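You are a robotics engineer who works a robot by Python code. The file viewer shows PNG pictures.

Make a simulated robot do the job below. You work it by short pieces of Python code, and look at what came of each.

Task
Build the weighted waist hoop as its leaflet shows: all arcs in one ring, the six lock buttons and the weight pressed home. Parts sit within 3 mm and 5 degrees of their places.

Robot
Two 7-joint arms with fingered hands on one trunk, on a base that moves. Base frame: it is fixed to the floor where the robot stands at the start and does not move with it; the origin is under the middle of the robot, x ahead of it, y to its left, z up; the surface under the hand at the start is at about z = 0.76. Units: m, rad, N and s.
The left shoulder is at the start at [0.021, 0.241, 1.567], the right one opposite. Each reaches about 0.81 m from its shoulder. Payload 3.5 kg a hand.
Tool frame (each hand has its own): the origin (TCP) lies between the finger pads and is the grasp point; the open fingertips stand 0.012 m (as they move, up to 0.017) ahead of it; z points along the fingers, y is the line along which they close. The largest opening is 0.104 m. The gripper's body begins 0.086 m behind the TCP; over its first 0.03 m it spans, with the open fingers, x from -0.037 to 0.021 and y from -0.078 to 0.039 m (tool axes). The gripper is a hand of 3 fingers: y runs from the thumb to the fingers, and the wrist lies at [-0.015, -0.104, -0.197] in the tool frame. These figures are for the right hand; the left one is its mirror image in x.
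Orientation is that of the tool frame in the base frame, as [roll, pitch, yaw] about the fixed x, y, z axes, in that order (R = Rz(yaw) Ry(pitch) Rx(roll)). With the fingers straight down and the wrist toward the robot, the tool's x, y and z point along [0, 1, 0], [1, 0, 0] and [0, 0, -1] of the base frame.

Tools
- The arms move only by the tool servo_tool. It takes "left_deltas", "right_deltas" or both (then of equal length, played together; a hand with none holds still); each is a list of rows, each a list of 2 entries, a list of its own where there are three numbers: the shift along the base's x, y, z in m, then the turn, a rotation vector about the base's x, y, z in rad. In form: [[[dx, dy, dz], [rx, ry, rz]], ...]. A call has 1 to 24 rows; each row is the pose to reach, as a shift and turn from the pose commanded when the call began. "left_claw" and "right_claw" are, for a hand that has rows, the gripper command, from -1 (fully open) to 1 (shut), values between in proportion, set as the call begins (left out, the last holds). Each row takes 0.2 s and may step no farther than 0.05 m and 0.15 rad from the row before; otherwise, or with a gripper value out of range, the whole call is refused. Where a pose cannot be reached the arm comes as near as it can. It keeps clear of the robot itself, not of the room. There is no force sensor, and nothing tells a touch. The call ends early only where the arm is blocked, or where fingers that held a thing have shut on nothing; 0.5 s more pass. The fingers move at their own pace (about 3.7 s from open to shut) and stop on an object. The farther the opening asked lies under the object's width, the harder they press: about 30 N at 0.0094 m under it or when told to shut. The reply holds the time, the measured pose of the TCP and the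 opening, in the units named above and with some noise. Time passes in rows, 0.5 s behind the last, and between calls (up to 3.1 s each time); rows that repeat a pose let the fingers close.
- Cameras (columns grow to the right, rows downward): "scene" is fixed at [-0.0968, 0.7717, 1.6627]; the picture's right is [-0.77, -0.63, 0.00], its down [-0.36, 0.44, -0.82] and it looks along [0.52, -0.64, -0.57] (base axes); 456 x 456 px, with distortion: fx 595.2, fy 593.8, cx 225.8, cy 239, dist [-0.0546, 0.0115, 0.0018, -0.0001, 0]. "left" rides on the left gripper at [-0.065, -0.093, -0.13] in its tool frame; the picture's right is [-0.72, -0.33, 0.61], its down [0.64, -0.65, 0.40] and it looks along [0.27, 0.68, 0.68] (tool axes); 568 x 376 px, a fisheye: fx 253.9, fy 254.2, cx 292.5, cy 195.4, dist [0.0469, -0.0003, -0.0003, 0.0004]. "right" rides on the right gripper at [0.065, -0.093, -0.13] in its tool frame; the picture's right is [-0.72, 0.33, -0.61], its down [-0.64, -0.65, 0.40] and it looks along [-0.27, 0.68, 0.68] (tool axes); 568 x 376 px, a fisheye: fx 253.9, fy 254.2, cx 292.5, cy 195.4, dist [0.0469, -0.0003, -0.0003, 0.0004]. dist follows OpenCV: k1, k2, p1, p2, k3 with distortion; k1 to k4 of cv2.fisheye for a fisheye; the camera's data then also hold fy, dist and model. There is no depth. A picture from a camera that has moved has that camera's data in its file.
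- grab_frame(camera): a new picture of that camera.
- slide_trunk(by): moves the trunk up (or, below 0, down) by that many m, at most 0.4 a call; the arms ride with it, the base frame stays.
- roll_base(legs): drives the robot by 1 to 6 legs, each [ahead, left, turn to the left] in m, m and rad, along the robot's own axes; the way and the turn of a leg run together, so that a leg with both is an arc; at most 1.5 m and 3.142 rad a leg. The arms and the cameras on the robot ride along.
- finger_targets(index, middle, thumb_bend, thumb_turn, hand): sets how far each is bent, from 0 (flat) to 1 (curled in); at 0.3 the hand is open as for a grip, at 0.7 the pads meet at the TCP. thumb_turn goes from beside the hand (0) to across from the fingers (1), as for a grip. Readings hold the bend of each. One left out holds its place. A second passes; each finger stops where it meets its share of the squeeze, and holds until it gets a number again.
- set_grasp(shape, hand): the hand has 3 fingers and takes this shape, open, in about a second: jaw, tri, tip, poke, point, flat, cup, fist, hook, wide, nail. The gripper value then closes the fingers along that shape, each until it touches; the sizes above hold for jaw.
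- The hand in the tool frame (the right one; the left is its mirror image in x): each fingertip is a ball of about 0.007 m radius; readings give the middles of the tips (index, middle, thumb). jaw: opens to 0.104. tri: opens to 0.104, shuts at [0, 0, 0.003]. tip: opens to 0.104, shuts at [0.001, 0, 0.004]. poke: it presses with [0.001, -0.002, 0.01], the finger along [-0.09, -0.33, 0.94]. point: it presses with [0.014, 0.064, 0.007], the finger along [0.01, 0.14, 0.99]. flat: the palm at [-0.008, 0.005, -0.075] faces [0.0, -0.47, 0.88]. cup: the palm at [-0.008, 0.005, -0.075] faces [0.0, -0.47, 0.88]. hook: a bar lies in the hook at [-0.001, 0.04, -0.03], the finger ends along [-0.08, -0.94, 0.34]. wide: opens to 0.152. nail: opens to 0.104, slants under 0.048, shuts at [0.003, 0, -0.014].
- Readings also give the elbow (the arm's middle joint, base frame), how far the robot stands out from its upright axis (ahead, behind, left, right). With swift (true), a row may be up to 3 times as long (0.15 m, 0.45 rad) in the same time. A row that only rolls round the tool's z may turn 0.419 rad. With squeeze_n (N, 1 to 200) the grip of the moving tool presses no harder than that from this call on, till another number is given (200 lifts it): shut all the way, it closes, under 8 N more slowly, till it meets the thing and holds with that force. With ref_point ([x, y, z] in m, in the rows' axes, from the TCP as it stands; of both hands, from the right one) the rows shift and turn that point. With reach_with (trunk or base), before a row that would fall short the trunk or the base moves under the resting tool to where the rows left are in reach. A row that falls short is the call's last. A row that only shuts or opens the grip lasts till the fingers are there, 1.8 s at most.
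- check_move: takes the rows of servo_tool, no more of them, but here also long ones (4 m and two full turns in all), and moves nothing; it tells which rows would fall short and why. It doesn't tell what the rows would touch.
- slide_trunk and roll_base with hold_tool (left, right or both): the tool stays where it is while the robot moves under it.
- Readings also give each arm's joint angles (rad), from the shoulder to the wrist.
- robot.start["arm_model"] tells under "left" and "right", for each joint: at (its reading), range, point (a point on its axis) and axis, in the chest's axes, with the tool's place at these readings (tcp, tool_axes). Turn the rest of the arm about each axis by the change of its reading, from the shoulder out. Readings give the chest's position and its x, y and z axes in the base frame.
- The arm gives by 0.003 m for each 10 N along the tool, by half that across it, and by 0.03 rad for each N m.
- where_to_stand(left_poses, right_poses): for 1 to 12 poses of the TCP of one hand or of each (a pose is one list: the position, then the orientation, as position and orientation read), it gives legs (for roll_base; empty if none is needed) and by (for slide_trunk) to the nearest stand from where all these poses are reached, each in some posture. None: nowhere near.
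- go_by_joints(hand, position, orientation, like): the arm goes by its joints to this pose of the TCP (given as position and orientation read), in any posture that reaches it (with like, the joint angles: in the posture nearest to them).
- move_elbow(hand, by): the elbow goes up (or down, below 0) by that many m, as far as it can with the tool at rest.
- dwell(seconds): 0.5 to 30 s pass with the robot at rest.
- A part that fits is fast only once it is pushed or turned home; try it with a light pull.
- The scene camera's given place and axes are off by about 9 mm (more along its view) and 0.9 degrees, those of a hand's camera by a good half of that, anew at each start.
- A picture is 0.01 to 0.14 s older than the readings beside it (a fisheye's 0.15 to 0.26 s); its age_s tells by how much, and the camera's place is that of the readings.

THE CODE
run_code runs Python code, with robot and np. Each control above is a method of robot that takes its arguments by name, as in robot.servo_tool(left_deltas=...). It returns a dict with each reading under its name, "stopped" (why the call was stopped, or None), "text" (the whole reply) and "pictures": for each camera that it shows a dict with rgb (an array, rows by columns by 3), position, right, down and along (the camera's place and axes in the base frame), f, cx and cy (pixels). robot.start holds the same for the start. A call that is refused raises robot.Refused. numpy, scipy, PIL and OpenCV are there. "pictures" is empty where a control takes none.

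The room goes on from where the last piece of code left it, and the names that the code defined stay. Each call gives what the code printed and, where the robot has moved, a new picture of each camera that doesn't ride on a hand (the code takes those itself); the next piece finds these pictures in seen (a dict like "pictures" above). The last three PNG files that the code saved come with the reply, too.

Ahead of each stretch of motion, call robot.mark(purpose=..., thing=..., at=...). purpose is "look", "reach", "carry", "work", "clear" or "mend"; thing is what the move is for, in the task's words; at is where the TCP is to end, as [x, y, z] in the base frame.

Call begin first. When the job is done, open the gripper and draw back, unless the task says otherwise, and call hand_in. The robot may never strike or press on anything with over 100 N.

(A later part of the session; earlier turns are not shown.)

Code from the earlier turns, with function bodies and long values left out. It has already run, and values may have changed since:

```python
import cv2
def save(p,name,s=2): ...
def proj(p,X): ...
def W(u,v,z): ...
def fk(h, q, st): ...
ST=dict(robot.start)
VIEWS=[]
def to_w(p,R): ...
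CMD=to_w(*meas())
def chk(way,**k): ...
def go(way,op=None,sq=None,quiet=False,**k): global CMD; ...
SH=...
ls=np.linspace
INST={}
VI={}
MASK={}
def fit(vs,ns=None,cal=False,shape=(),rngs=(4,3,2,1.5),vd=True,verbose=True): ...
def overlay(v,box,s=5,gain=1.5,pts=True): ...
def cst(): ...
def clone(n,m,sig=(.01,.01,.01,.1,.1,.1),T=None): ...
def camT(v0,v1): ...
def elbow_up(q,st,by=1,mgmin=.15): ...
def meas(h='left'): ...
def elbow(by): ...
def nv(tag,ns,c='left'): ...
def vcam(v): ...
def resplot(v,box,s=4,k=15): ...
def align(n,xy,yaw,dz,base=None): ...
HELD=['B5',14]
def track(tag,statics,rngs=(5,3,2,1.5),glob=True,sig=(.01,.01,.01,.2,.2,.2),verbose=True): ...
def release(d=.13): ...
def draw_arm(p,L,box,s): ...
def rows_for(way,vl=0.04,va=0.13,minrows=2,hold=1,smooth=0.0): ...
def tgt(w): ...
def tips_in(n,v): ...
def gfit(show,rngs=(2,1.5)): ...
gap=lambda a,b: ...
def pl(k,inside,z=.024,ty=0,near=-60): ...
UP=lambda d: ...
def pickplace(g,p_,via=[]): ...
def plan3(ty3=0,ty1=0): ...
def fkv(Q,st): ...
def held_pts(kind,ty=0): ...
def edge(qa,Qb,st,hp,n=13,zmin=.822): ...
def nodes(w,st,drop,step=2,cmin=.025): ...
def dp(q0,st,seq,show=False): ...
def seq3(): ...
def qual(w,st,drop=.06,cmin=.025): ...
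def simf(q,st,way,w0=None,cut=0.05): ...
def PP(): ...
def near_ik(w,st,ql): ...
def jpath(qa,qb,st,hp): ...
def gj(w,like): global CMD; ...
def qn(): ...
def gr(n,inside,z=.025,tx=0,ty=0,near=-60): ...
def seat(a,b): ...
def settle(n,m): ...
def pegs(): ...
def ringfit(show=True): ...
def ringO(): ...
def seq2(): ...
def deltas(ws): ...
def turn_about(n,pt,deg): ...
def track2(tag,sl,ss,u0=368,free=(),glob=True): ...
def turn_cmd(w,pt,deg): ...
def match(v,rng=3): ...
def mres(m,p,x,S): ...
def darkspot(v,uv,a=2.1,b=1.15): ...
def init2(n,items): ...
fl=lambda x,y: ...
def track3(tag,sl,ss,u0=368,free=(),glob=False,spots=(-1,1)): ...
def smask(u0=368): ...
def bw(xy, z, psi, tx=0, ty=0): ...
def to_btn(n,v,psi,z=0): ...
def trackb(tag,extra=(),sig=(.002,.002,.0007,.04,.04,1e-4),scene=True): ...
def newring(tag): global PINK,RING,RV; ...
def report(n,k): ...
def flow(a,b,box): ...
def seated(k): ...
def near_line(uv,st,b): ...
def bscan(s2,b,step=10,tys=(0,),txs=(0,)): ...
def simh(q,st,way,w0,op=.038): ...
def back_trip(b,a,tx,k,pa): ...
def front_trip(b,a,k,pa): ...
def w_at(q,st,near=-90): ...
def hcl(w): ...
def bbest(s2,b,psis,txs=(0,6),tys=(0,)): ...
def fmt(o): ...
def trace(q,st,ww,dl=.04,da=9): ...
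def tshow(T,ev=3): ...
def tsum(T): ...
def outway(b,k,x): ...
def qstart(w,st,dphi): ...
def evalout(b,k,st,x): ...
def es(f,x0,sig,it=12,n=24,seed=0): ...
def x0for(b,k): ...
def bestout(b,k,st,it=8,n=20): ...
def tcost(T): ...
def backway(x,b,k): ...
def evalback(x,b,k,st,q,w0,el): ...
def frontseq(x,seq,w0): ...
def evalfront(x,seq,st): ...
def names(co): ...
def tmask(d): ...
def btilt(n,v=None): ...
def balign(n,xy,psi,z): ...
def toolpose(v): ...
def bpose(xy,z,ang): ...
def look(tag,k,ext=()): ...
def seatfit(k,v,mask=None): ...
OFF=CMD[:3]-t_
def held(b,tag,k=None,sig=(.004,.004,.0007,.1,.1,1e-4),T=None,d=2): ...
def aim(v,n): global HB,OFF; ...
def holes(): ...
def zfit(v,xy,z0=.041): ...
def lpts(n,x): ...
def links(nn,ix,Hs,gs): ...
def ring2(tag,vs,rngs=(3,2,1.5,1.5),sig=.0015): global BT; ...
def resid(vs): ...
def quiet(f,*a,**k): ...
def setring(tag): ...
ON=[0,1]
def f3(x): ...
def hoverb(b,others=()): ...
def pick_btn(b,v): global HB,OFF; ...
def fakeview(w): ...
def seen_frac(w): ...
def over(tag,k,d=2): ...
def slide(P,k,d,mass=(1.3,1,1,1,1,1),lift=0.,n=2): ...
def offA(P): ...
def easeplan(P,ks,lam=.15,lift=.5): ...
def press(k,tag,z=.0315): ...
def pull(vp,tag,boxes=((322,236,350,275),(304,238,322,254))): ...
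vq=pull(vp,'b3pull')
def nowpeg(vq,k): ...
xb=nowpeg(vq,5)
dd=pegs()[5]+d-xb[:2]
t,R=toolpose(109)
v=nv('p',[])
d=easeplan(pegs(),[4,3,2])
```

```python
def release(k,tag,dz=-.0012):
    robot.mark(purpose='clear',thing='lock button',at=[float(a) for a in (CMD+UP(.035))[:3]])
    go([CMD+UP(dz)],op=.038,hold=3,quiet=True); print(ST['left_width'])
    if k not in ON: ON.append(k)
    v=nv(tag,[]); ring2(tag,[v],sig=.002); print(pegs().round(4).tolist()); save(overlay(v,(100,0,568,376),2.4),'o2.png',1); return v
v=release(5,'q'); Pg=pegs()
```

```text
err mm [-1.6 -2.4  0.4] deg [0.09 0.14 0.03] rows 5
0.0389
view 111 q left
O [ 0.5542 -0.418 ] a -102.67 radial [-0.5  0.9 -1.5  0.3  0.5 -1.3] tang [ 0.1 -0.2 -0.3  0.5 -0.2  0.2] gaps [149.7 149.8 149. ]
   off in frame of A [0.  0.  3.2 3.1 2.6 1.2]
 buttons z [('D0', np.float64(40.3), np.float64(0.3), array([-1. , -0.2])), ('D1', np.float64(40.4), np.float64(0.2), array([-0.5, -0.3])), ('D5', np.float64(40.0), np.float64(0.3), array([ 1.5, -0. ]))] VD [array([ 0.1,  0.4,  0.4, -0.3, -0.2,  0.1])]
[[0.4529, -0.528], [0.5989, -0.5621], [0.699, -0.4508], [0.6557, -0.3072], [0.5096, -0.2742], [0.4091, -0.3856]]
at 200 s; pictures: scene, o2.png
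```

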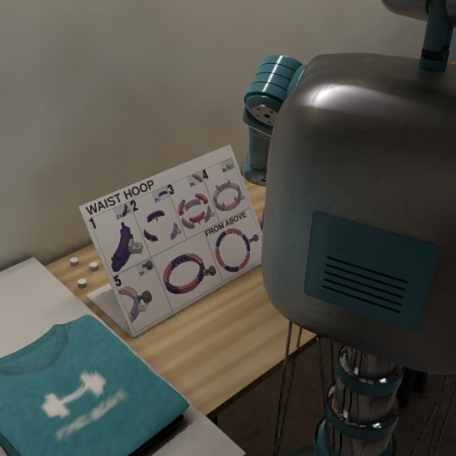

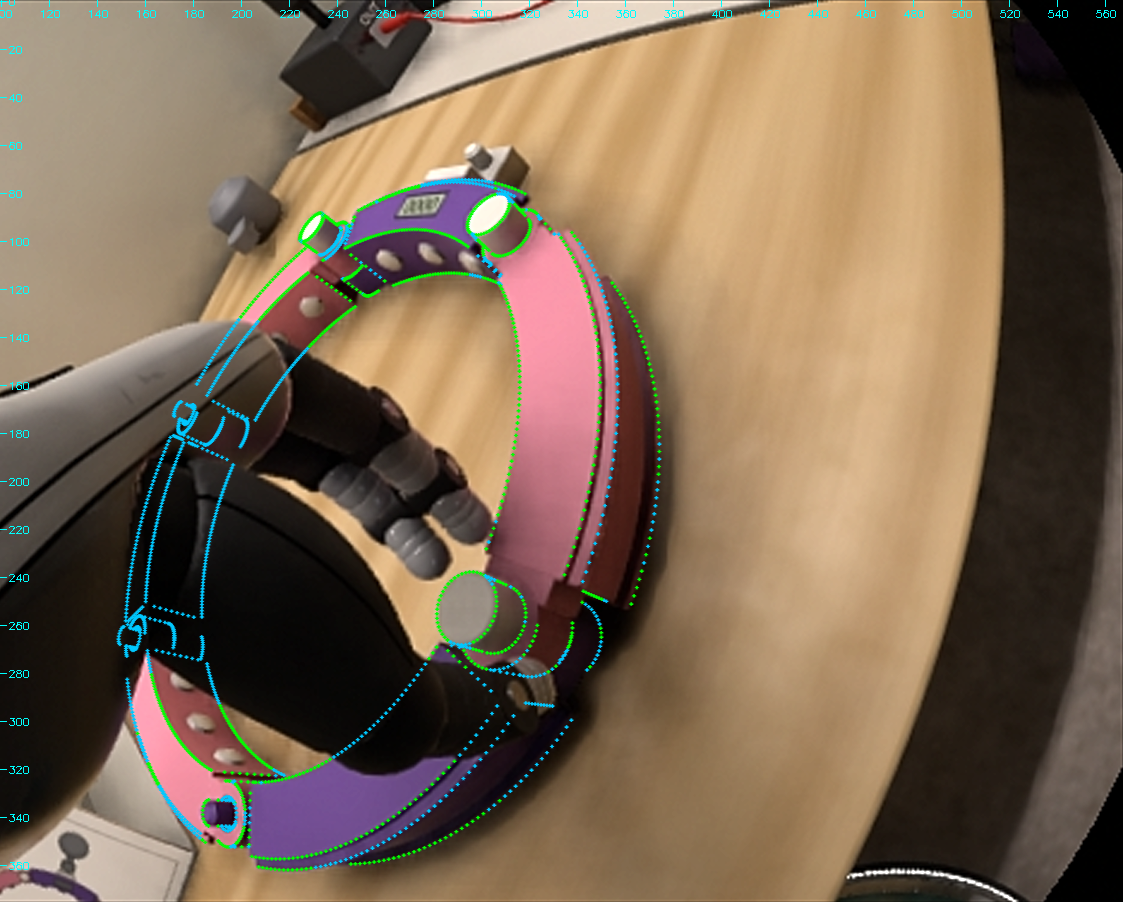

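```python
st=cst(); w0=CMD+UP(.03); q0=trace(qn(),st,[CMD,w0])['Q'][-1]; PL={}
for order in ([('b5',4),('b6',3),('b4',2)],[('b4',4),('b5',3),('b6',2)]):
    q=q0; w=w0
    for i,(b,k) in enumerate(order):
        x0,sg=x0for(b,k); x0=[.1]+x0[:1]+x0[2:]; sg=[.04]+sg[:1]+sg[2:]; x0[-1]={4:-50,3:-10,2:-20}[k]
        c,x=es(lambda x:evalback(x,b,k,st,q,w,i==0)[0],x0,sg,it=14,n=24); T2=evalback(x,b,k,st,q,w,i==0)[1]; print(b,k,tsum(T2),x.round(2)); PL[b,k]=(x,T2); q=T2['Q'][-1]; w=T2['W'][-1]
tshow(PL['b5',4][1],2)
```

```text
b5 4 cost 11.4 arm 20 hand 23 mg 0.25 dq 0.24 q5 0.74 [  0.06  83.72   0.9   -0.09   0.92  44.33   0.86  -0.22   0.89   5.23 -41.69]
b6 3 cost 11.4 arm 15 hand 35 mg 0.26 dq 0.35 q5 0.74 [  0.12 101.56   0.91  -0.04   0.87  53.32   0.85  -0.21   0.9   33.5    4.79]
b4 2 cost 9.9 arm 20 hand 20 mg 0.30 dq 0.27 q5 0.44 [  0.14  58.02   0.88  -0.09   0.9   56.22   0.86  -0.17   0.87  33.54 -15.67]
b4 4 cost 12.4 arm 20 hand 19 mg 0.25 dq 0.25 q5 0.47 [  0.06  58.27   0.89  -0.06   0.93  47.61   0.85  -0.22   0.89  10.19 -59.69]
b5 3 cost 9.9 arm 20 hand 21 mg 0.26 dq 0.23 q5 0.79 [ 0.16 85.25  0.88 -0.11  0.92 51.99  0.82 -0.21  0.9  28.38 -2.24]
b6 2 cost 10.6 arm 14 hand 36 mg 0.25 dq 0.34 q5 0.73 [  0.13 100.71   0.9   -0.04   0.88  53.21   0.87  -0.18   0.89  30.56  -9.29]
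[ 0.46 -0.33  0.84] [-42.   2.   1.] [ 0.69  0.45 -1.29  1.79  0.13 -1.75  1.83] a 103 h 245 mg 0.25 Ez 1.07
[ 0.57 -0.3   0.86] [-29.   1.   1.] [ 0.64  0.71 -1.15  1.88  0.23 -1.73  1.9 ] a 65 h 164 mg 0.28 Ez 1.10
[ 0.69 -0.26  0.87] [-15.   1.   0.] [ 0.6   0.93 -1.01  1.83  0.36 -1.64  1.95] a 63 h 97 mg 0.37 Ez 1.13
[ 0.8  -0.23  0.88] [-2.  0.  0.] [ 0.6   1.06 -0.9   1.62  0.49 -1.52  1.93] a 58 h 60 mg 0.49 Ez 1.16
[ 0.86 -0.22  0.89] [5. 0. 0.] [ 1.23  1.16 -1.74  1.46  0.8  -1.28  2.11] a 62 h 58 mg 0.73 Ez 1.23
[ 0.88 -0.13  0.91] [31.  0.  0.] [ 1.23  1.29 -1.7   1.46  0.97 -1.45  2.32] a 59 h 43 mg 0.56 Ez 1.25
[ 0.89 -0.04  0.9 ] [51.  0.  0.] [ 1.16  1.44 -1.71  1.47  1.11 -1.44  2.5 ] a 52 h 51 mg 0.50 Ez 1.26
[0.89 0.07 0.87] [64.  0.  0.] [ 1.02  1.55 -1.81  1.46  1.23 -1.25  2.64] a 40 h 40 mg 0.36 Ez 1.27
[0.88 0.17 0.83] [77.  0.  0.] [ 0.86  1.57 -1.96  1.31  1.46 -0.98  2.66] a 43 h 30 mg 0.34 Ez 1.27
[0.87 0.22 0.77] [84.  0.  0.] [ 0.66  1.35 -2.11  0.98  1.89 -0.74  2.5 ] a 20 h 23 mg 0.46 Ez 1.21
[0.88 0.17 0.83] [77.  0.  0.] [ 0.94  1.57 -2.05  1.31  1.46 -0.98  2.66] a 43 h 30 mg 0.34 Ez 1.27
[0.89 0.07 0.87] [64.  0.  0.] [ 1.1   1.55 -1.89  1.46  1.23 -1.25  2.64] a 40 h 40 mg 0.36 Ez 1.27
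[ 0.89 -0.04  0.9 ] [51.  0.  0.] [ 1.22  1.44 -1.78  1.47  1.12 -1.43  2.5 ] a 52 h 51 mg 0.50 Ez 1.26
[ 0.88 -0.13  0.91] [31.  0.  0.] [ 1.28  1.29 -1.76  1.46  0.99 -1.43  2.33] a 59 h 43 mg 0.57 Ez 1.25
[ 0.86 -0.22  0.89] [5. 0. 0.] [ 1.27  1.15 -1.8   1.46  0.82 -1.27  2.12] a 62 h 58 mg 0.74 Ez 1.24
[ 0.75 -0.21  0.88] [-10.   0.   0.] [ 1.24  1.19 -1.86  1.86  0.6  -1.35  2.26] a 82 h 37 mg 0.66 Ez 1.24
[ 0.65 -0.21  0.87] [-26.   0.   0.] [ 1.17  1.09 -1.94  2.1   0.4  -1.47  2.34] a 120 h 57 mg 0.41 Ez 1.22
[ 0.54 -0.2   0.85] [-42.   0.   0.] [ 1.1   0.89 -2.01  2.22  0.23 -1.62  2.36] a 99 h 109 mg 0.29 Ez 1.18
[ 0.54 -0.2   0.85] [-42.   0.   0.] [ 1.1   0.89 -2.02  2.22  0.23 -1.62  2.36] a 99 h 109 mg 0.29 Ez 1.18
at 200 s; pictures: none, as the robot has not moved
```

```python
x,T2=PL['b5',4]; wi,wo=backway(x,'b5',4); way=[CMD+UP(.03),wi[0]]; chk(way,smooth=.7)
robot.mark(purpose='reach',thing='lock button',at=[float(a) for a in wi[-1][:3]])
go(way,smooth=.7,hold=0)
for e in (.03,.05,.06,.07,.08,.1):
    q=elbow_up(qn(),cst(),e); T=trace(q,cst(),wi); print(e,round(fk('left',q,cst())[3][2]-ST['left_elbow'][2],3),q.round(2),tsum(T))
```

```text
15 every row is in reach
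left fingertips at the last pose, as now bent (base frame): [[0.843, -0.339, 0.884], [0.841, -0.322, 0.884], [0.789, -0.338, 0.885]]
stopped None t 203.0 pos [0.8172, -0.3365, 0.8876] rpy [3.141, -0.007, 1.661] w 0.0389
 q [0.642, 1.072, -0.869, 1.442, 0.539, -1.47, 1.868] E [0.7109, -0.0642, 1.1713] chest [0.2001, -0.028, 1.2984] hd -80.1
 err mm [-0.4 -2.9  0.4] deg [ 0.33 -0.02 -0.08] rows 14
0.03 0.032 [ 0.91  1.14 -1.28  1.44  0.68 -1.38  1.99] cost 7.4 arm 18 hand 23 mg 0.33 dq 0.14 q5 0.83
0.05 0.051 [ 1.11  1.15 -1.56  1.44  0.76 -1.33  2.06] cost 7.1 arm 19 hand 23 mg 0.33 dq 0.16 q5 0.78
0.06 0.06 [ 1.21  1.15 -1.7   1.44  0.8  -1.3   2.09] cost 7.0 arm 20 hand 23 mg 0.33 dq 0.17 q5 0.75
0.07 0.069 [ 1.31  1.14 -1.84  1.44  0.84 -1.26  2.12] cost 6.9 arm 20 hand 23 mg 0.33 dq 0.18 q5 0.73
0.08 0.079 [ 1.4   1.13 -1.98  1.44  0.88 -1.23  2.15] cost 7.2 arm 21 hand 23 mg 0.23 dq 0.19 q5 0.70
0.1 0.102 [ 1.61  1.07 -2.3   1.44  0.97 -1.13  2.23] cost 13.9 arm 21 hand 23 mg -0.09 dq 0.24 q5 0.64
at 203 s; pictures: scene
```

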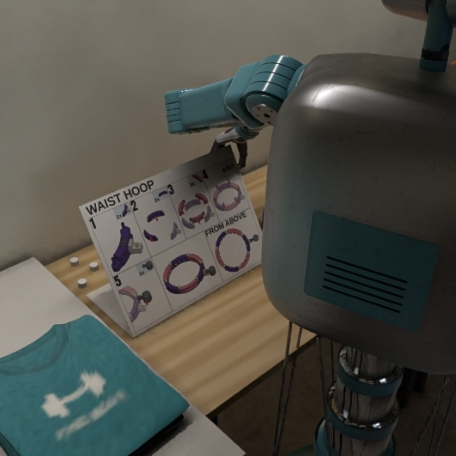

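```python
T=trace(qn(),cst(),wi); print(tsum(T)); tshow(T,2)
v=nv('lane',[]); vs=nv('lanes',['b4','b5','b6'],'scene'); ring2('r',[111,v],sig=.002)
def drawl(v,s=2):
    im=cv2.resize(VIEWS[v]['rgb'],None,fx=s,fy=s,interpolation=cv2.INTER_CUBIC); p=vcam(v)
    C=[W(.608,-.126,.76),W(.757,-.126,1.025),W(.757,.296,1.025),W(.608,.296,.76)]; segs=[(C[i],C[(i+1)%4]) for i in range(4)]+[(W(.971,-.6,.762),W(.971,.3,.762))]
    for a,b in segs:
        X=ls(np.array(a),np.array(b),40); X=X[((X-p['position'])@p['along'])>.02]
        if len(X):
            for q in proj(p,X): cv2.circle(im,(int((q[0]+.5)*s),int((q[1]+.5)*s)),1,(0,255,0),-1)
    return im
save(drawl(vs),'s.png',1); save(drawl(v),'l.png',1); save(drawl(111),'l2.png',1)
```

```text
cost 8.3 arm 14 hand 23 mg 0.33 dq 0.11 q5 0.88
[ 0.86 -0.22  0.89] [5. 0. 0.] [ 0.64  1.07 -0.87  1.44  0.54 -1.47  1.87] a 48 h 62 mg 0.54 Ez 1.17
[ 0.87 -0.17  0.9 ] [21.  0.  0.] [ 0.57  1.16 -0.81  1.47  0.64 -1.57  2.05] a 51 h 43 mg 0.43 Ez 1.18
[ 0.89 -0.12  0.91] [37.  0.  0.] [ 0.52  1.24 -0.75  1.45  0.76 -1.65  2.21] a 61 h 47 mg 0.36 Ez 1.20
[ 0.89 -0.06  0.91] [49.  0.  0.] [ 0.37  1.35 -0.72  1.46  0.92 -1.61  2.38] a 55 h 49 mg 0.40 Ez 1.22
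[0.89 0.01 0.89] [57.  0.  0.] [ 0.17  1.48 -0.75  1.48  1.09 -1.43  2.54] a 44 h 44 mg 0.46 Ez 1.25
[0.88 0.08 0.86] [66.  0.  0.] [ 0.02  1.56 -0.85  1.44  1.25 -1.22  2.65] a 40 h 40 mg 0.35 Ez 1.27
[0.88 0.15 0.84] [75.  0.  0.] [-0.09  1.57 -0.95  1.34  1.41 -1.02  2.67] a 43 h 33 mg 0.33 Ez 1.27
[0.87 0.22 0.81] [84.  0.  0.] [-0.18  1.52 -1.04  1.17  1.62 -0.88  2.59] a 40 h 23 mg 0.41 Ez 1.25
[0.87 0.22 0.77] [84.  0.  0.] [-0.12  1.35 -1.01  0.98  1.54 -0.92  2.54] a 14 h 23 mg 0.47 Ez 1.21
view 112 lane left
view 113 lanes scene
O [ 0.554 -0.418] a -102.64 radial [-0.5  1.  -1.7  0.3  0.5 -1.3] tang [ 0.1 -0.2 -0.2  0.5 -0.3  0.2] gaps [149.7 149.7 149. ]
   off in frame of A [0.  0.  3.4 3.3 2.6 1.3]
 buttons z [('D0', np.float64(40.3), np.float64(0.3), array([-1. , -0.2])), ('D1', np.float64(40.4), np.float64(0.2), array([-0.6, -0.3])), ('D5', np.float64(40.1), np.float64(0.3), array([ 1.5, -0.1]))] VD [array([ 0.3,  0.3,  0.4, -0.3, -0.2,  0.1]), array([ 0.2,  0. ,  0.2, -0.2,  0.2,  0.1])]
at 203 s; pictures: s.png, l.png, l2.png
```

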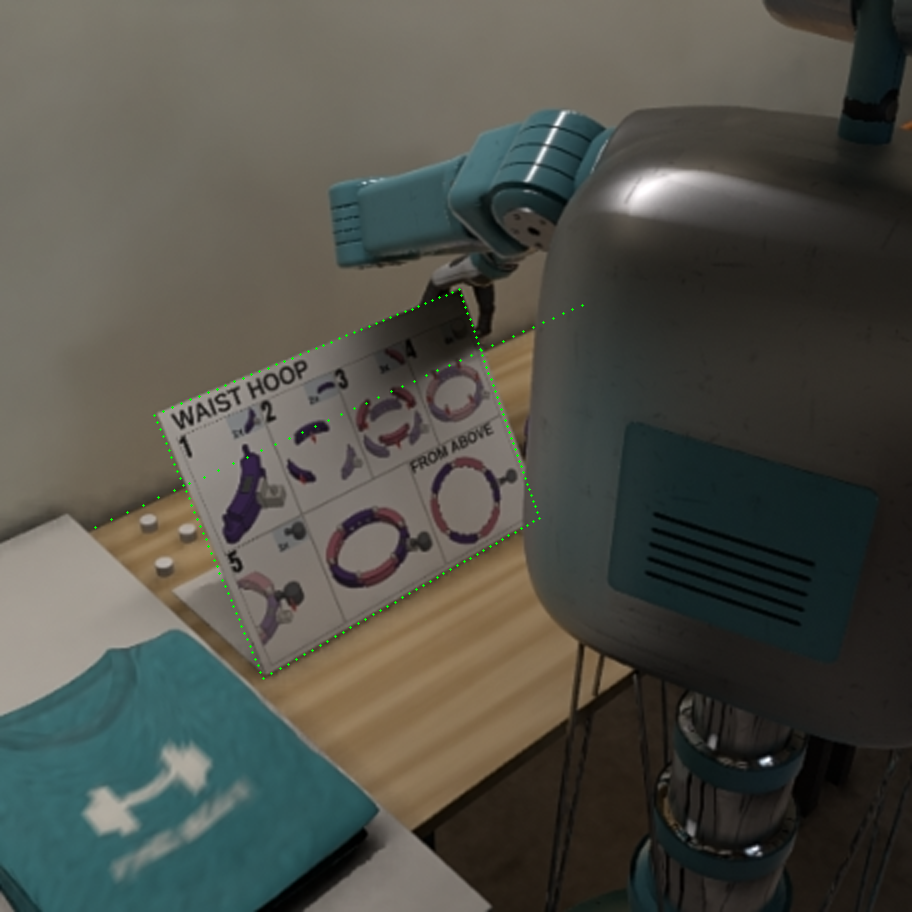

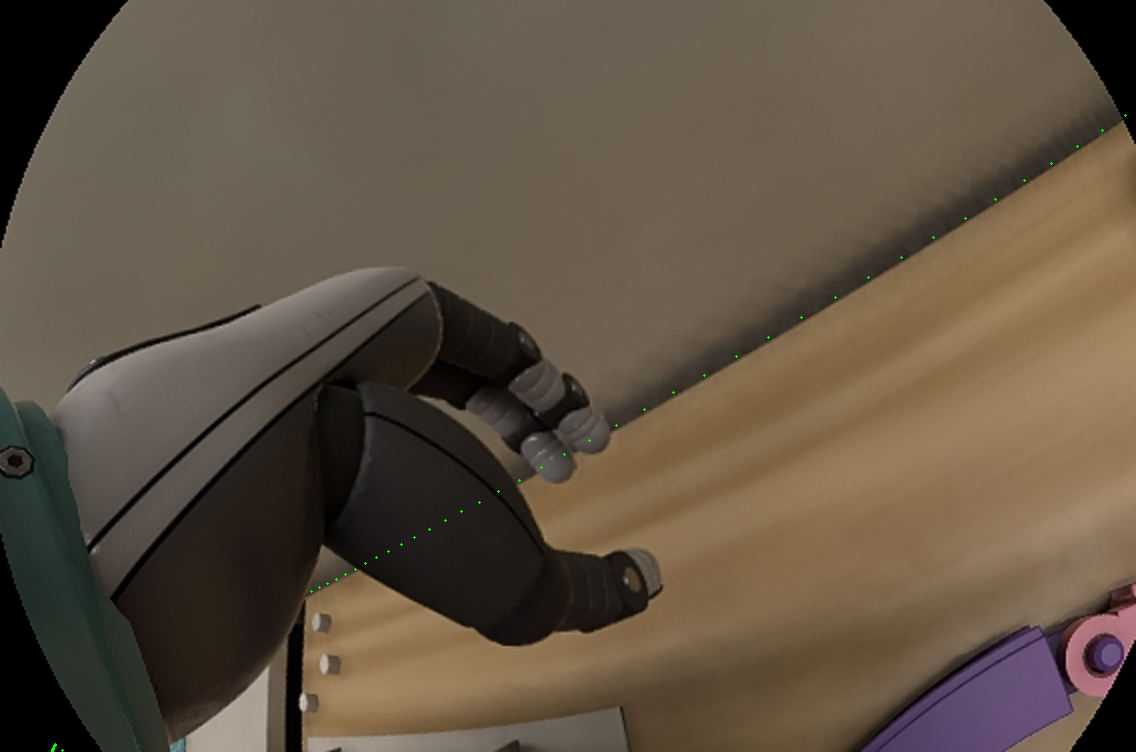

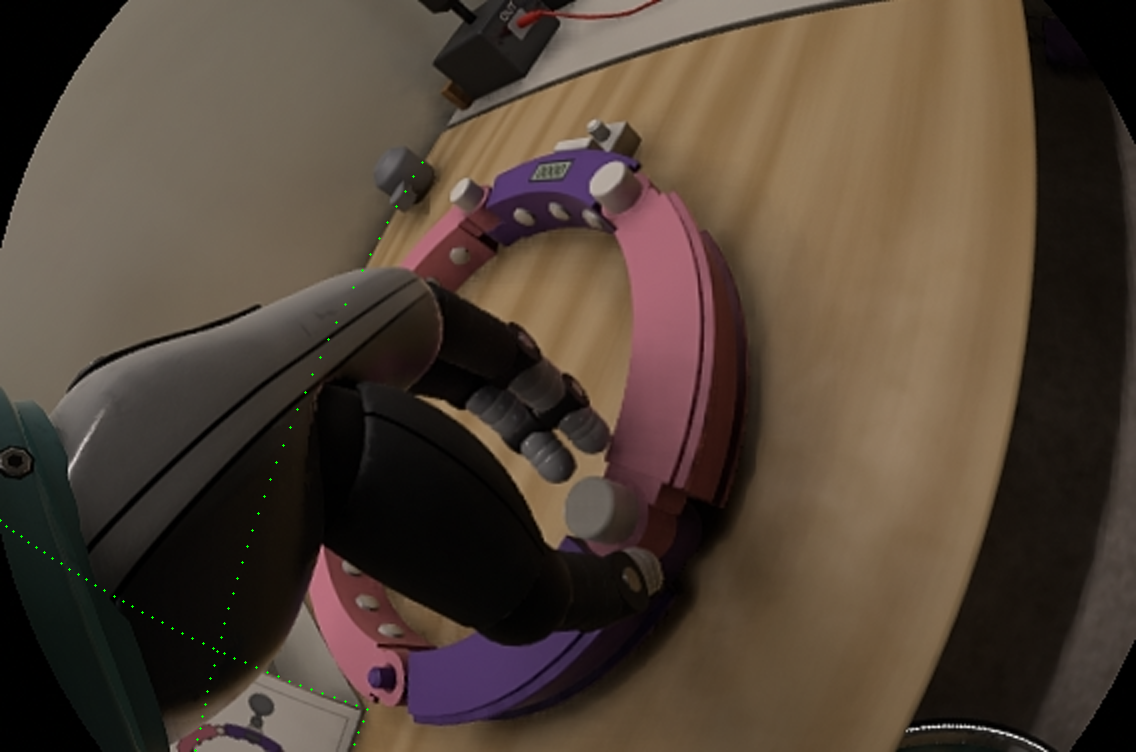

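```python
elbow(.055)
VI[112]=VI[112]+['b4','b5','b6']; old={b:INST[b]['x'].copy() for b in('b4','b5','b6')}; fit([112,113],ns=list(old),verbose=False); print({b:((INST[b]['x']-old[b])[:2]*1e3).round(1) for b in old})
OFF=CMD[:3]-meas()[0]; HB=np.array([.0012,-.0005,.013]); xy=INST['b5']['x'][:2]; way=[wi[1],bpose(xy,.028,[84,0,0])]
T=trace(qn(),cst(),[CMD]+way); print(tsum(T),T['Q'][-1].round(2)); chk(way,smooth=.7); assert min(T['ch'].min(),T['ca'].min())>.018 and T['mg'].min()>.15
go(way,smooth=.7); v=hoverb('b5',['b4','b6'])
T=trace(qn(),cst(),[to_w(*meas()),bw(INST['b5']['x'][:2],0,84)]); print(tsum(T))
```

```text
stopped None t 204.4 pos [0.8171, -0.3365, 0.8875] rpy [3.139, -0.004, 1.659] w 0.0389
 q [1.129, 1.152, -1.587, 1.445, 0.768, -1.323, 2.066] E [0.7242, -0.0888, 1.2246] chest [0.2001, -0.0263, 1.2969] hd -80.1
 err [-0.7 -1.  -0.8]
{'b4': array([0.5, 1. ]), 'b5': array([0.2, 0.8]), 'b6': array([ 0.2, -0.1])}
cost 4.6 arm 35 hand 23 mg 0.33 dq 0.17 q5 0.82 [ 0.59  1.49 -1.9   1.12  1.72 -0.82  2.57]
17 every row is in reach
left fingertips at the last pose, as now bent (base frame): [[0.904, 0.127, 0.799], [0.887, 0.128, 0.799], [0.893, 0.075, 0.8]]
stopped None t 208.0 pos [0.8957, 0.1005, 0.803] rpy [3.139, 0.0, 3.039] w 0.0389
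 q [0.476, 1.484, -1.773, 1.124, 1.695, -0.836, 2.581] E [0.7357, 0.0265, 1.2431] chest [0.2001, -0.0261, 1.297] hd -80.1
 err mm [-1.1 -0.8 -0.7] deg [ 0.16 -0.02  0.12] rows 17
view 114 b5hover left
[-0.6  2.4] [ 0.3  0.2  0.3 -0.1  0.2 -0. ] inhand [ 1.6  2.1 40.6] act-cmd [-1.2 -1.4 -1.2]
cost 3.1 arm 19 hand 24 mg 0.42 dq 0.14 q5 0.80
at 208 s; pictures: scene, o.png
```

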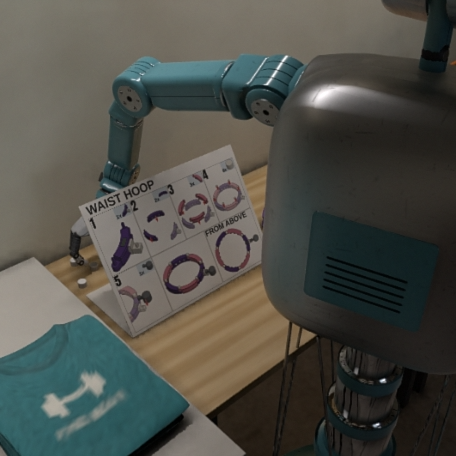

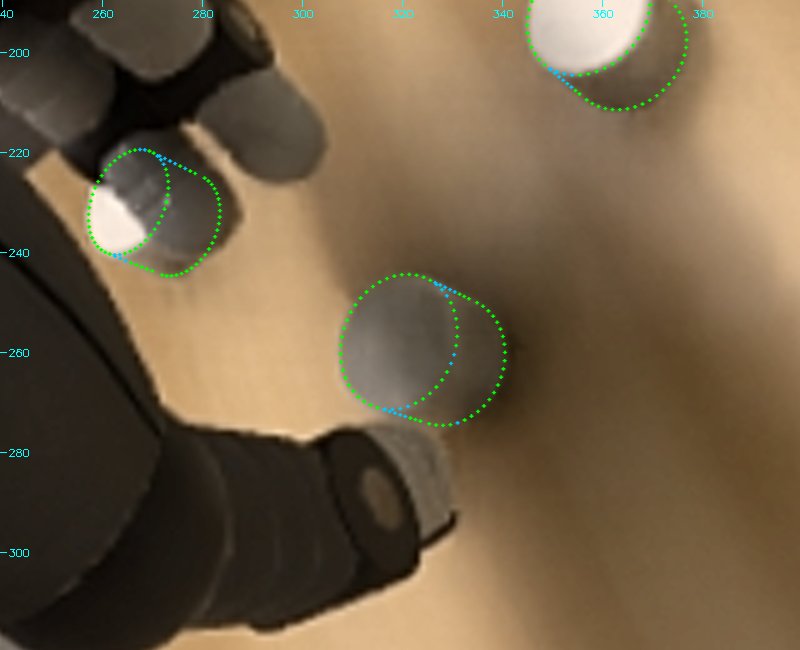

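```python
n,v=pick_btn('b5',114)
def leafchk():
    vs=nv('leaf',[],'scene'); print(' leaflet',flow(113,vs,(85,200,150,240)),flow(113,vs,(170,230,255,290)))
leafchk()
```

```text
err mm [-1.6  0.2 -0.3] deg [0.17 0.02 0.04] rows 4
stopped None t 211.1 pos [0.8957, 0.1059, 0.7763] rpy [3.139, 0.0, 3.039] w 0.0144
 q [0.426, 1.386, -1.778, 0.998, 1.765, -0.799, 2.534] E [0.7307, 0.024, 1.2167] chest [0.1999, -0.0262, 1.297] hd -80.1
 tips [[-0.0063, 0.014, 0.0034], [0.0117, 0.0126, 0.0043], [-0.0006, -0.0145, 0.0026]] [0.65, 0.66, 0.64, 1.0]
view 115 b5grip left
 inhand [ 1.2  1.7 14.5] axis [-0.2 -3.6] z 0.4  [[-0.0063, 0.014, 0.0034], [0.0117, 0.0126, 0.0043], [-0.0006, -0.0145, 0.0026]]
view 116 leaf scene
 leaflet [-0. -0.] [-0. -0.]
at 211 s; pictures: scene, o.png
```

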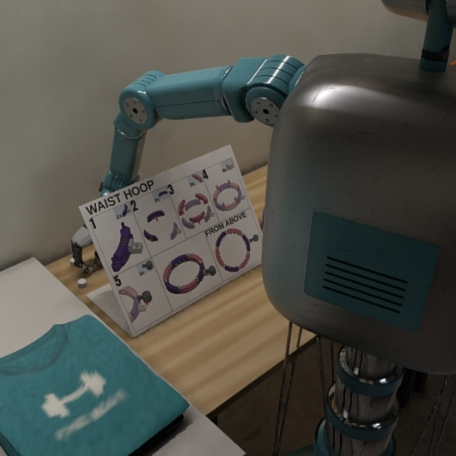

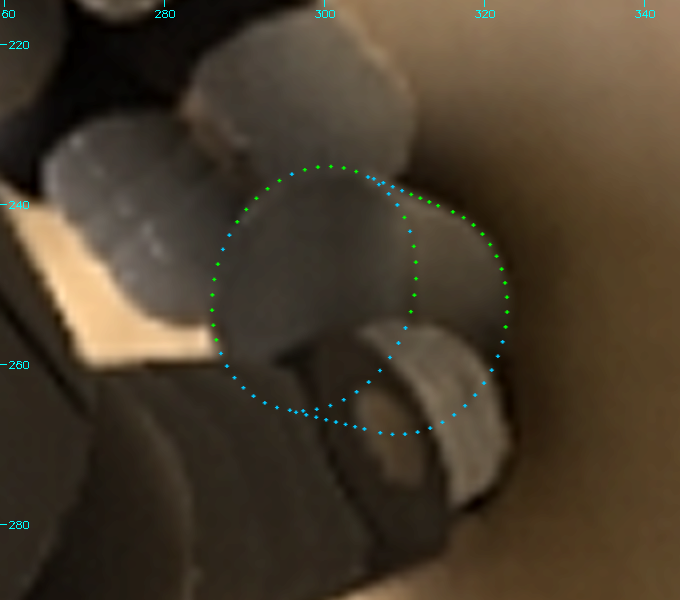

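```python
def planout(k,pa,x0=(.9,-.09,.9,46,.85,-.21,.89,10)):
    def f(x):
        wv=bpose(Pg[k],.062,[pa,2,0]); l2=np.array([*W(x[4],x[5],max(x[6],.865)),x[7],0,0]); d=l2-wv; pre=wv+d*min(.5,.045/np.linalg.norm(d[:2])); pre[2]=max(pre[2],wv[2]+.014)
        way=[CMD+UP(.035),(*W(x[0],x[1],max(x[2],.83)),x[3],0,0),l2,pre,wv]; T=trace(qn(),cst(),[CMD]+way+[wv+UP(-.03)],.04,9); return tcost(T),T,way
    c,x=es(lambda x:f(x)[0],x0,[.01,.04,.02,10,.02,.02,.01,10],it=8,n=16); c,T,way=f(x); print(pa,x.round(2),tsum(T),seen_frac(way[-1])); return T,way
aim(115,HELD[0]); Pg=pegs()
for pa in (-45,-75): planout(4,pa)
T,way=planout(4,-60); chk(way,smooth=.7)
```

```text
-45 [ 0.9  -0.07  0.9  49.55  0.84 -0.21  0.9  24.93] cost 7.0 arm 20 hand 24 mg 0.33 dq 0.19 q5 0.80 [13, 13, 5, 9, 13, 13]
-75 [ 0.9  -0.11  0.91 46.06  0.8  -0.23  0.89 11.14] cost 7.1 arm 20 hand 24 mg 0.31 dq 0.16 q5 0.80 [13, 5, 0, 7, 13, 13]
-60 [ 0.89 -0.1   0.91 49.11  0.83 -0.23  0.9   8.45] cost 7.1 arm 20 hand 24 mg 0.31 dq 0.16 q5 0.80 [13, 11, 0, 7, 13, 13]
24 every row is in reach
left fingertips at the last pose, as now bent (base frame): [[0.51, -0.29, 0.833], [0.525, -0.28, 0.833], [0.499, -0.262, 0.836]]
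at 211 s; pictures: scene
```

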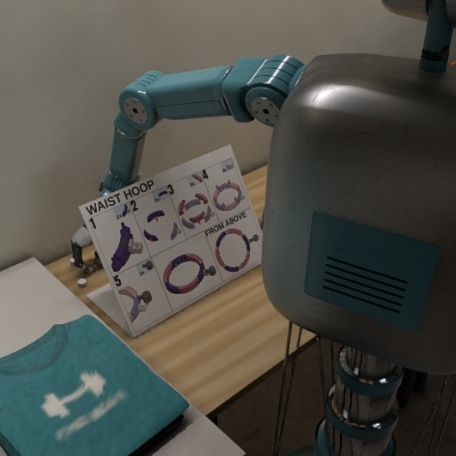

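```python
T,way=planout(4,-45); ang=[-45,2,0]; print((T['ch']*1e3).round(0),(T['ca']*1e3).round(0)); assert T['ch'][4:].min()>.03 and T['ca'][2:].min()>.03
robot.mark(purpose='carry',thing='lock button',at=[float(a) for a in bpose(Pg[4],.04,ang)[:3]])
go(way,smooth=.7,hold=2,vl=.044,va=.14); n,v=over('s',4,d=4); leafchk()
```

```text
-45 [ 0.9  -0.07  0.9  49.55  0.84 -0.21  0.9  24.93] cost 7.0 arm 20 hand 24 mg 0.33 dq 0.19 q5 0.80 [13, 13, 5, 9, 13, 13]
[ 24.  24.  27.  32.  36.  41.  43.  45.  50.  45.  40.  38.  47.  67.  54.  44.  41.  40.  50.  66.  79.  90. 101.  90.] [ 20.  38.  42.  43.  43.  42.  43.  45.  50.  58.  53.  58.  65.  75.  74.  80.  92. 103. 106.  98.  89.  83.  77.  70.]
stopped None t 216.8 pos [0.5052, -0.2744, 0.8377] rpy [-3.104, 0.001, 0.783] w 0.0129
 q [0.883, 0.939, -1.785, 2.18, 0.155, -1.548, 2.168] E [0.6877, -0.1072, 1.1545] chest [0.2001, -0.0263, 1.2968] hd -80.1
 err mm [-3.  -0.2  0.1] deg [-0.02  0.15 -0.22] rows 25
view 117 s left
O [ 0.5538 -0.4172] a -102.49 radial [-0.3  1.3 -2.6  1.   0.3 -1.7] tang [ 0.2 -0.4 -0.3  0.6 -0.5  0.3] gaps [149.5 149.7 149. ]
   off in frame of A [0.  0.  4.4 3.7 2.5 1.1]
 buttons z [('D0', np.float64(40.0), np.float64(0.2), array([-0.7,  0.5])), ('D1', np.float64(40.3), np.float64(0.2), array([-0.8, -0.3])), ('D5', np.float64(40.0), np.float64(0.3), array([-0.2, -0. ]))] VD [array([ 0. , -0.3,  0.1,  0.4, -0.4,  0.3])]
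[[0.4528, -0.5278], [0.599, -0.5616], [0.6977, -0.4494], [0.6554, -0.3055], [0.509, -0.2737], [0.4089, -0.3854]]
 inhand [ 0.1 -0.  14.7] axis [ 2.5 -2.8] z 61.2 btn-peg [-3.2 -1.3] [[-0.007, 0.0134, 0.0023], [0.0106, 0.0117, 0.0045], [-0.0011, -0.0143, 0.0038]]
view 118 leaf scene
 leaflet [-0. -0.] [-0. -0.]
at 217 s; pictures: scene, o2.png, o.png
```

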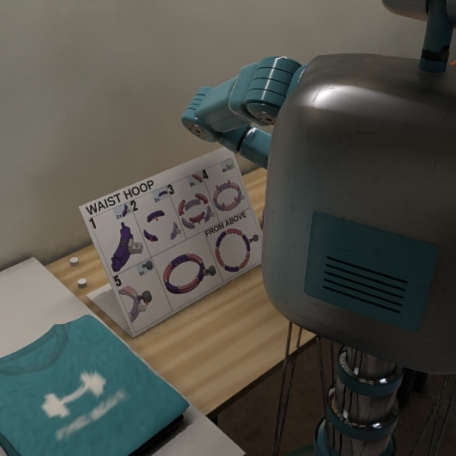

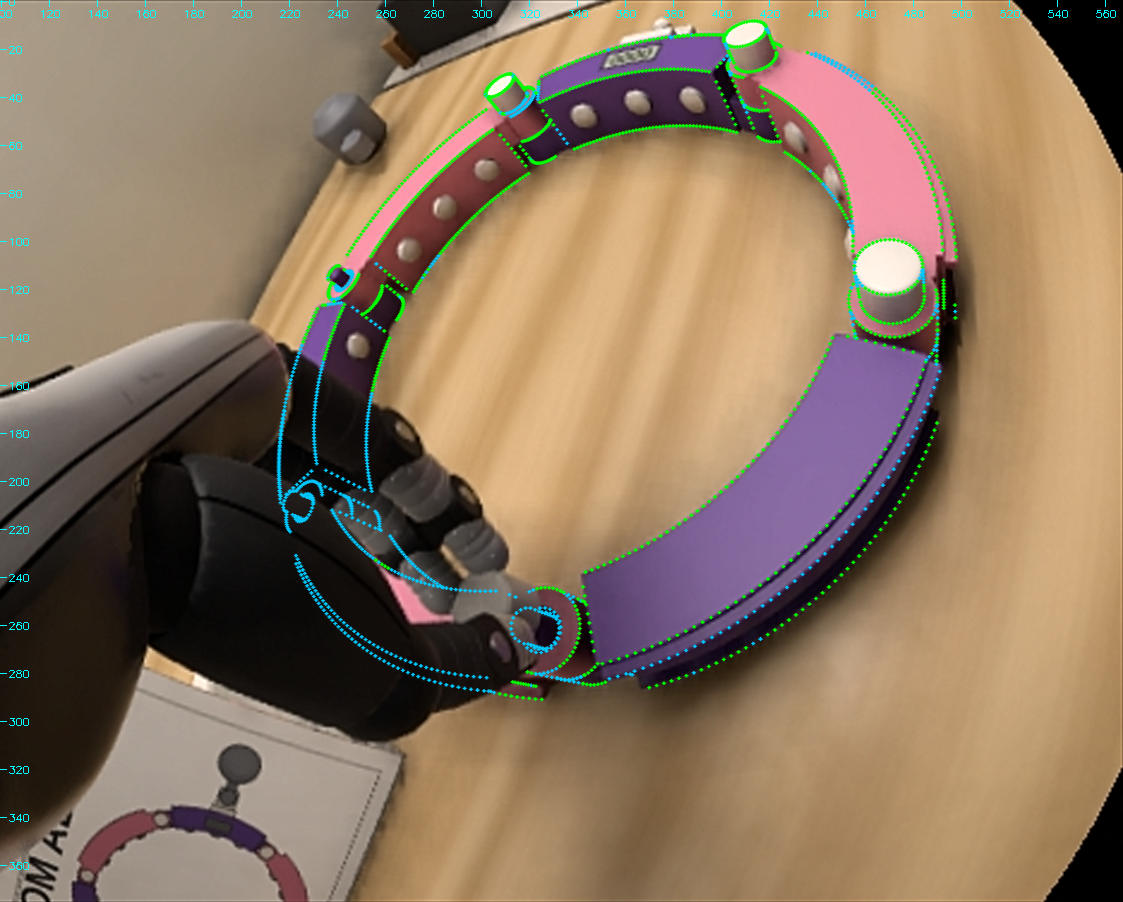

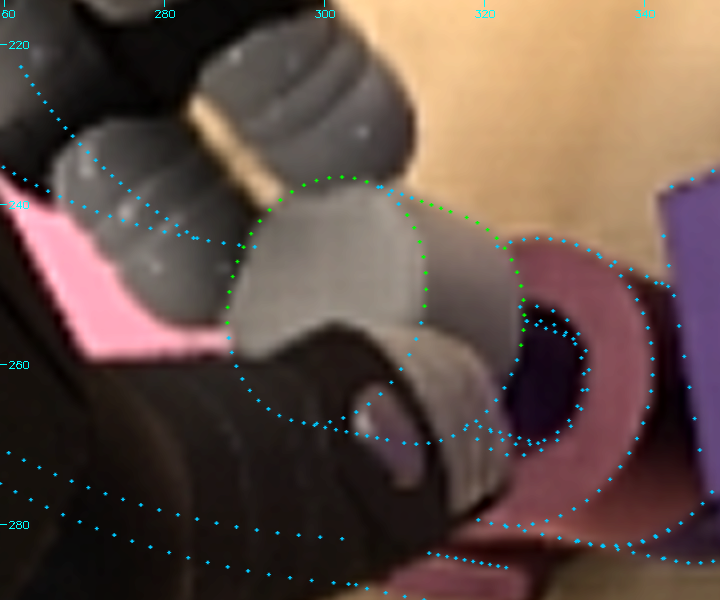

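```python
quiet(ring2,'s2',[111,112,117]); ringfit(); P4=pegs().copy()
aim(117,HELD[0]); HB=np.array([.0003,.0003,.015]); ang=[-45,2,1]; print(OFF); vp=press(4,'t')
```

```text
O [ 0.5539 -0.4176] a -102.56 radial [-0.5  1.1 -2.1  0.4  0.5 -1.6] tang [ 0.1 -0.2 -0.3  0.6 -0.4  0.2] gaps [149.4 149.6 148.9]
   off in frame of A [0.  0.  3.9 3.5 2.7 1.3]
[ 0.0027  0.0011 -0.0001]
corr [ 2.7  1.2 -8. ]
 err mm [-1.4 -3.1  7.2] deg [-0.27 -0.09 -0.13] rows 11
view 119 t left
O [ 0.5543 -0.4175] a -102.6 radial [-0.2  1.5 -2.3  0.9  0.5 -1.1] tang [ 0.5 -0.2 -0.3  0.5 -0.4 -0.1] gaps [149.6 149.9 149.9]
   off in frame of A [0.  0.  4.4 3.8 2.9 0.9]
 buttons z [('D0', np.float64(39.6), np.float64(0.3), array([0.1, 0.2])), ('D1', np.float64(40.2), np.float64(0.2), array([-0.8,  0.1])), ('D5', np.float64(40.9), np.float64(0.3), array([0.1, 1.2]))] VD [array([ 0.3,  0. , -0.4,  0.8, -0.3, -0.2])]
 act-cmd [ 0.8 -1.9  7.2] lug in hand [ 1.6 -1.5 13.7] peg moved [0.5 0.2] [[-0.0064, 0.0121, 0.0031], [0.0104, 0.0107, 0.0031], [-0.0025, -0.016, 0.0014]]
n 39 mad px 0.393
  D4.120 [ 0.5096 -0.2744  0.0406] [0. 0. 0.] sd [0.49 0.17 0.62] [0.01 0.01 0.01]
at 219 s; pictures: scene, o.png
```

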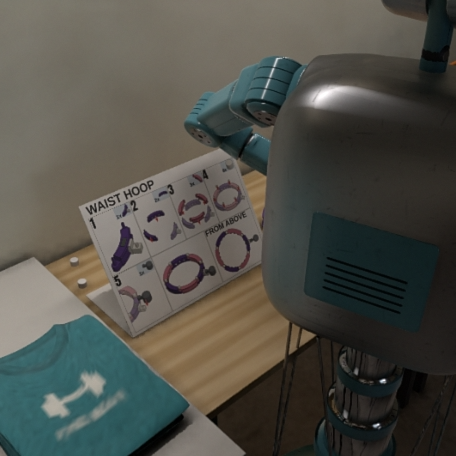

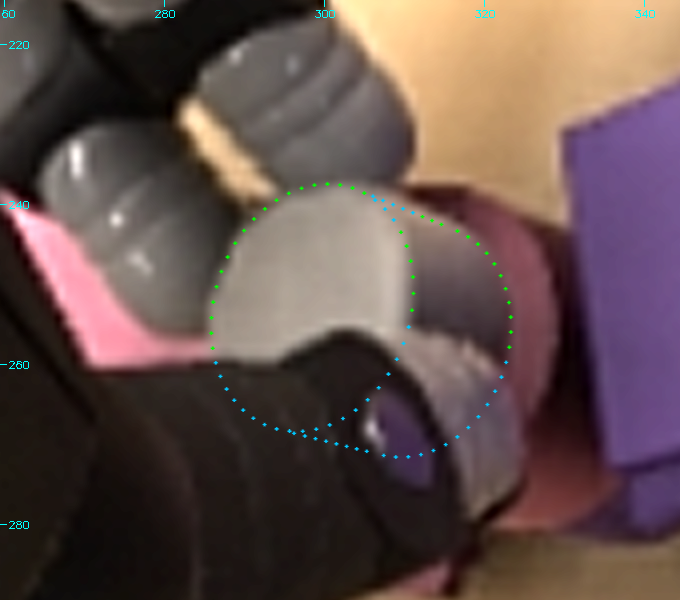

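```python
vq=pull(vp,'b5pull',boxes=((324,228,350,275),(306,238,324,254))); xb=nowpeg(vq,4); d=easeplan(P4,[4,3,2]); d=easeplan(P4,[3,2])
```

```text
err mm [-1.3 -0.1 -0.4] deg [ 0.05 -0.05 -0.25] rows 6
view 120 b5pull left
(324, 228, 350, 275) [ 1.5 -0.5] if at rest [ 4.4 -2.7]
(306, 238, 324, 254) [ 1.9 -0. ] if at rest [ 4.7 -2.4]
 lifted z 43.6 shift [0.1 0.8]
[4, 3, 2] [[0.3, -0.3], [0.5, -1.3], [1.0, 0.3]] left [0.6 0.3 0.4 1.2]
[3, 2] [[0.9, -1.5], [0.8, 0.4]] left [0.6 0.4 0.4 1.2]
at 220 s; pictures: scene, o.png
```

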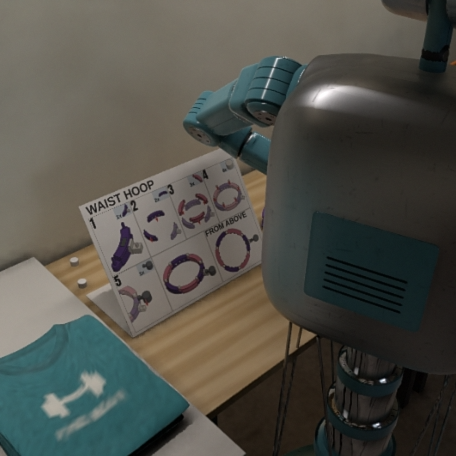

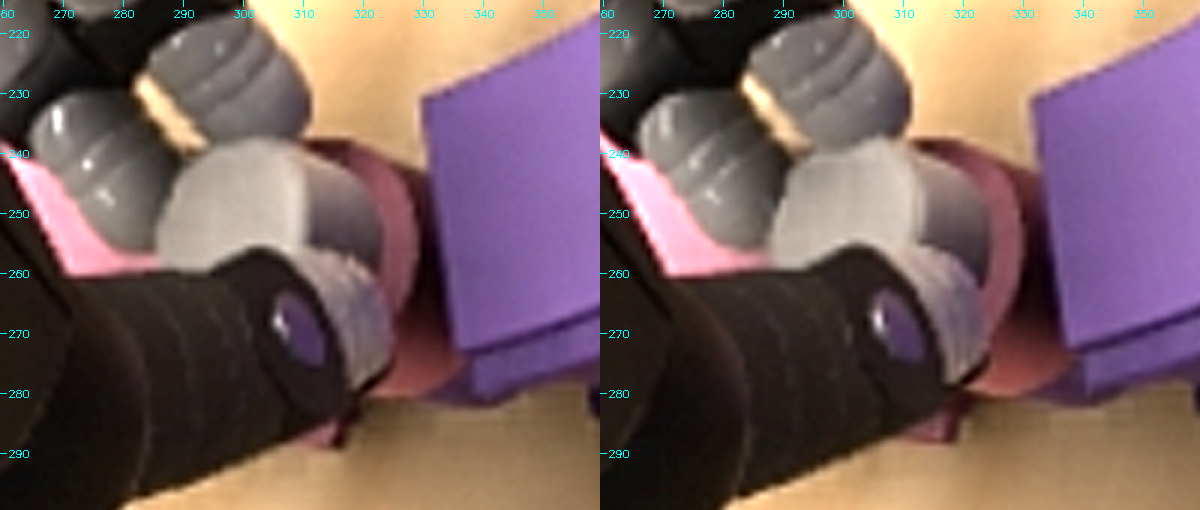

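```python
go([CMD+np.r_[.0002,-.0015,-.003,0,0,0]],vl=.004,hold=0,quiet=True); v=release(4,'u',dz=-.0003); Pg=pegs(); d=easeplan(Pg,[3,2])
```

```text
err mm [-1.8 -0.9  0.5] deg [ 0.02 -0.07 -0.22] rows 2
 err mm [-2.2 -1.1  0.7] deg [ 0.02 -0.   -0.25] rows 5
0.0397
view 121 u left
O [ 0.5543 -0.4174] a -102.7 radial [ 0.   0.9 -3.1  2.5 -1.3 -0.9] tang [ 0.1 -0.4  0.1  0.3 -0.7  0.6] gaps [149.4 149.8 149.1]
   off in frame of A [0.  0.  4.3 3.4 0.9 1. ]
 buttons z [('D0', np.float64(39.7), np.float64(0.3), array([-0. , -0.1])), ('D1', np.float64(40.3), np.float64(0.2), array([-0.7, -0.1])), ('D5', np.float64(40.2), np.float64(0.3), array([-0.7,  0.2])), ('D4', np.float64(40.2), np.float64(0.3), array([ 0.5, -0.8]))] VD [array([ 0.4,  0.2,  0.5,  0.2, -0.2, -0.2])]
[[0.4526, -0.5277], [0.5987, -0.5615], [0.6975, -0.4496], [0.6574, -0.305], [0.5107, -0.2752], [0.4086, -0.3852]]
[3, 2] [[-1.2, -2.4], [0.8, 0.0]] left [0.7 0.2 0.3 1. ]
at 223 s; pictures: scene, o2.png
```

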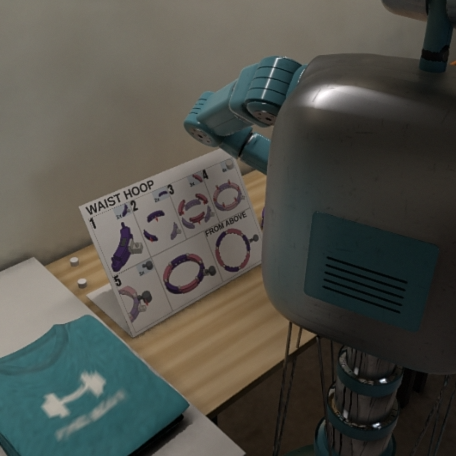

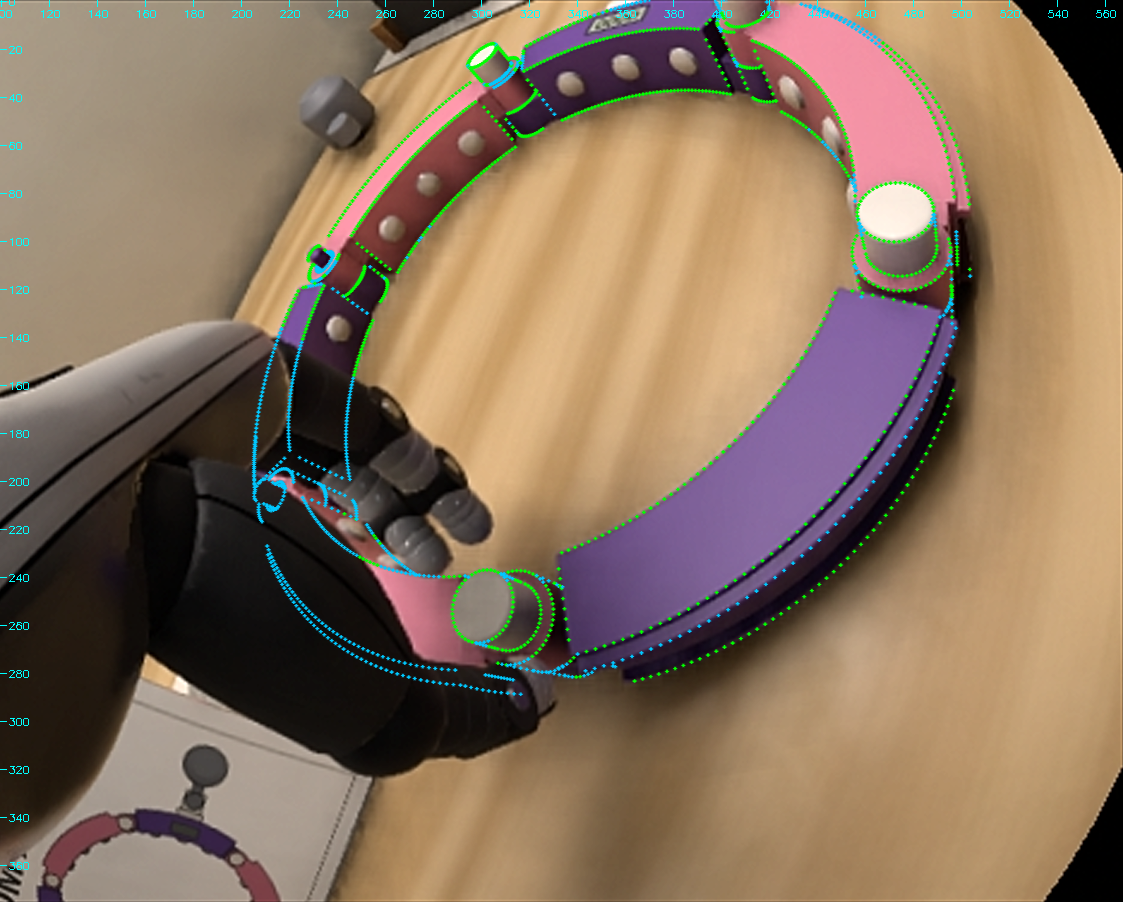

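```python
def planin(b,a0,drift=0.,seed=0):
    global OFF,HB
    OFF=CMD[:3]-meas()[0]; HB=np.array([.0012,-.0005,.013]); xy=INST[b]['x'][:2]
    q=qn() if not drift else elbow_up(qn(),cst(),drift)
    def f(x):
        way=[CMD+UP(.03),(*W(x[4],x[5],max(x[6],.86)),x[7],0,0),(*W(x[0],x[1],max(x[2],.83)),x[3],0,0),bpose(xy,.028,[x[8],0,0])]; T=trace(q,cst(),[CMD]+way+[way[-1]+UP(-.028)],.04,9); return tcost(T),T,way
    c,x=es(lambda x:f(x)[0],(.9,-.07,.9,50,.84,-.21,.89,22,a0),[.01,.04,.02,10,.02,.02,.01,10,4],it=10,n=20,seed=seed); c,T,way=f(x); print(b,drift,x.round(2),tsum(T),T['Q'][-1].round(2)); return T,way
for dr in (0,-.03,.04):
    planin('b6',106,dr); planin('b4',57,dr)
```

```text
b6 0 [  0.9   -0.03   0.93  41.61   0.86  -0.21   0.9   18.63 111.61] cost 9.0 arm 18 hand 27 mg 0.26 dq 0.34 q5 0.87 [ 0.34  1.3  -1.98  0.75  2.48 -0.89  2.38]
b4 0 [ 0.88 -0.11  0.92 50.05  0.84 -0.21  0.88 25.   58.43] cost 8.7 arm 18 hand 19 mg 0.31 dq 0.20 q5 0.51 [ 0.33  1.34 -1.82  0.86  1.66 -0.51  2.25]
b6 -0.03 [  0.9   -0.01   0.98  38.06   0.86  -0.22   0.89   6.88 111.17] cost 9.3 arm 17 hand 27 mg 0.26 dq 0.29 q5 0.89 [ 0.17  1.31 -1.68  0.76  2.32 -0.92  2.43]
b4 -0.03 [ 0.88 -0.08  0.92 45.96  0.85 -0.23  0.89 16.11 59.37] cost 9.2 arm 16 hand 17 mg 0.31 dq 0.20 q5 0.59 [ 0.01  1.34 -1.34  0.85  1.51 -0.6   2.24]
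b6 0.04 [  0.9   -0.06   0.88  51.89   0.84  -0.22   0.86  32.47 107.4 ] cost 9.2 arm 17 hand 30 mg 0.25 dq 0.34 q5 0.79 [ 0.54  1.3  -2.28  0.82  2.55 -0.79  2.34]
b4 0.04 [ 0.89 -0.09  0.89 51.88  0.83 -0.21  0.88 36.53 58.08] cost 8.6 arm 19 hand 20 mg 0.26 dq 0.24 q5 0.42 [ 0.63  1.31 -2.3   0.86  1.87 -0.42  2.22]
at 223 s; pictures: none, as the robot has not moved
```

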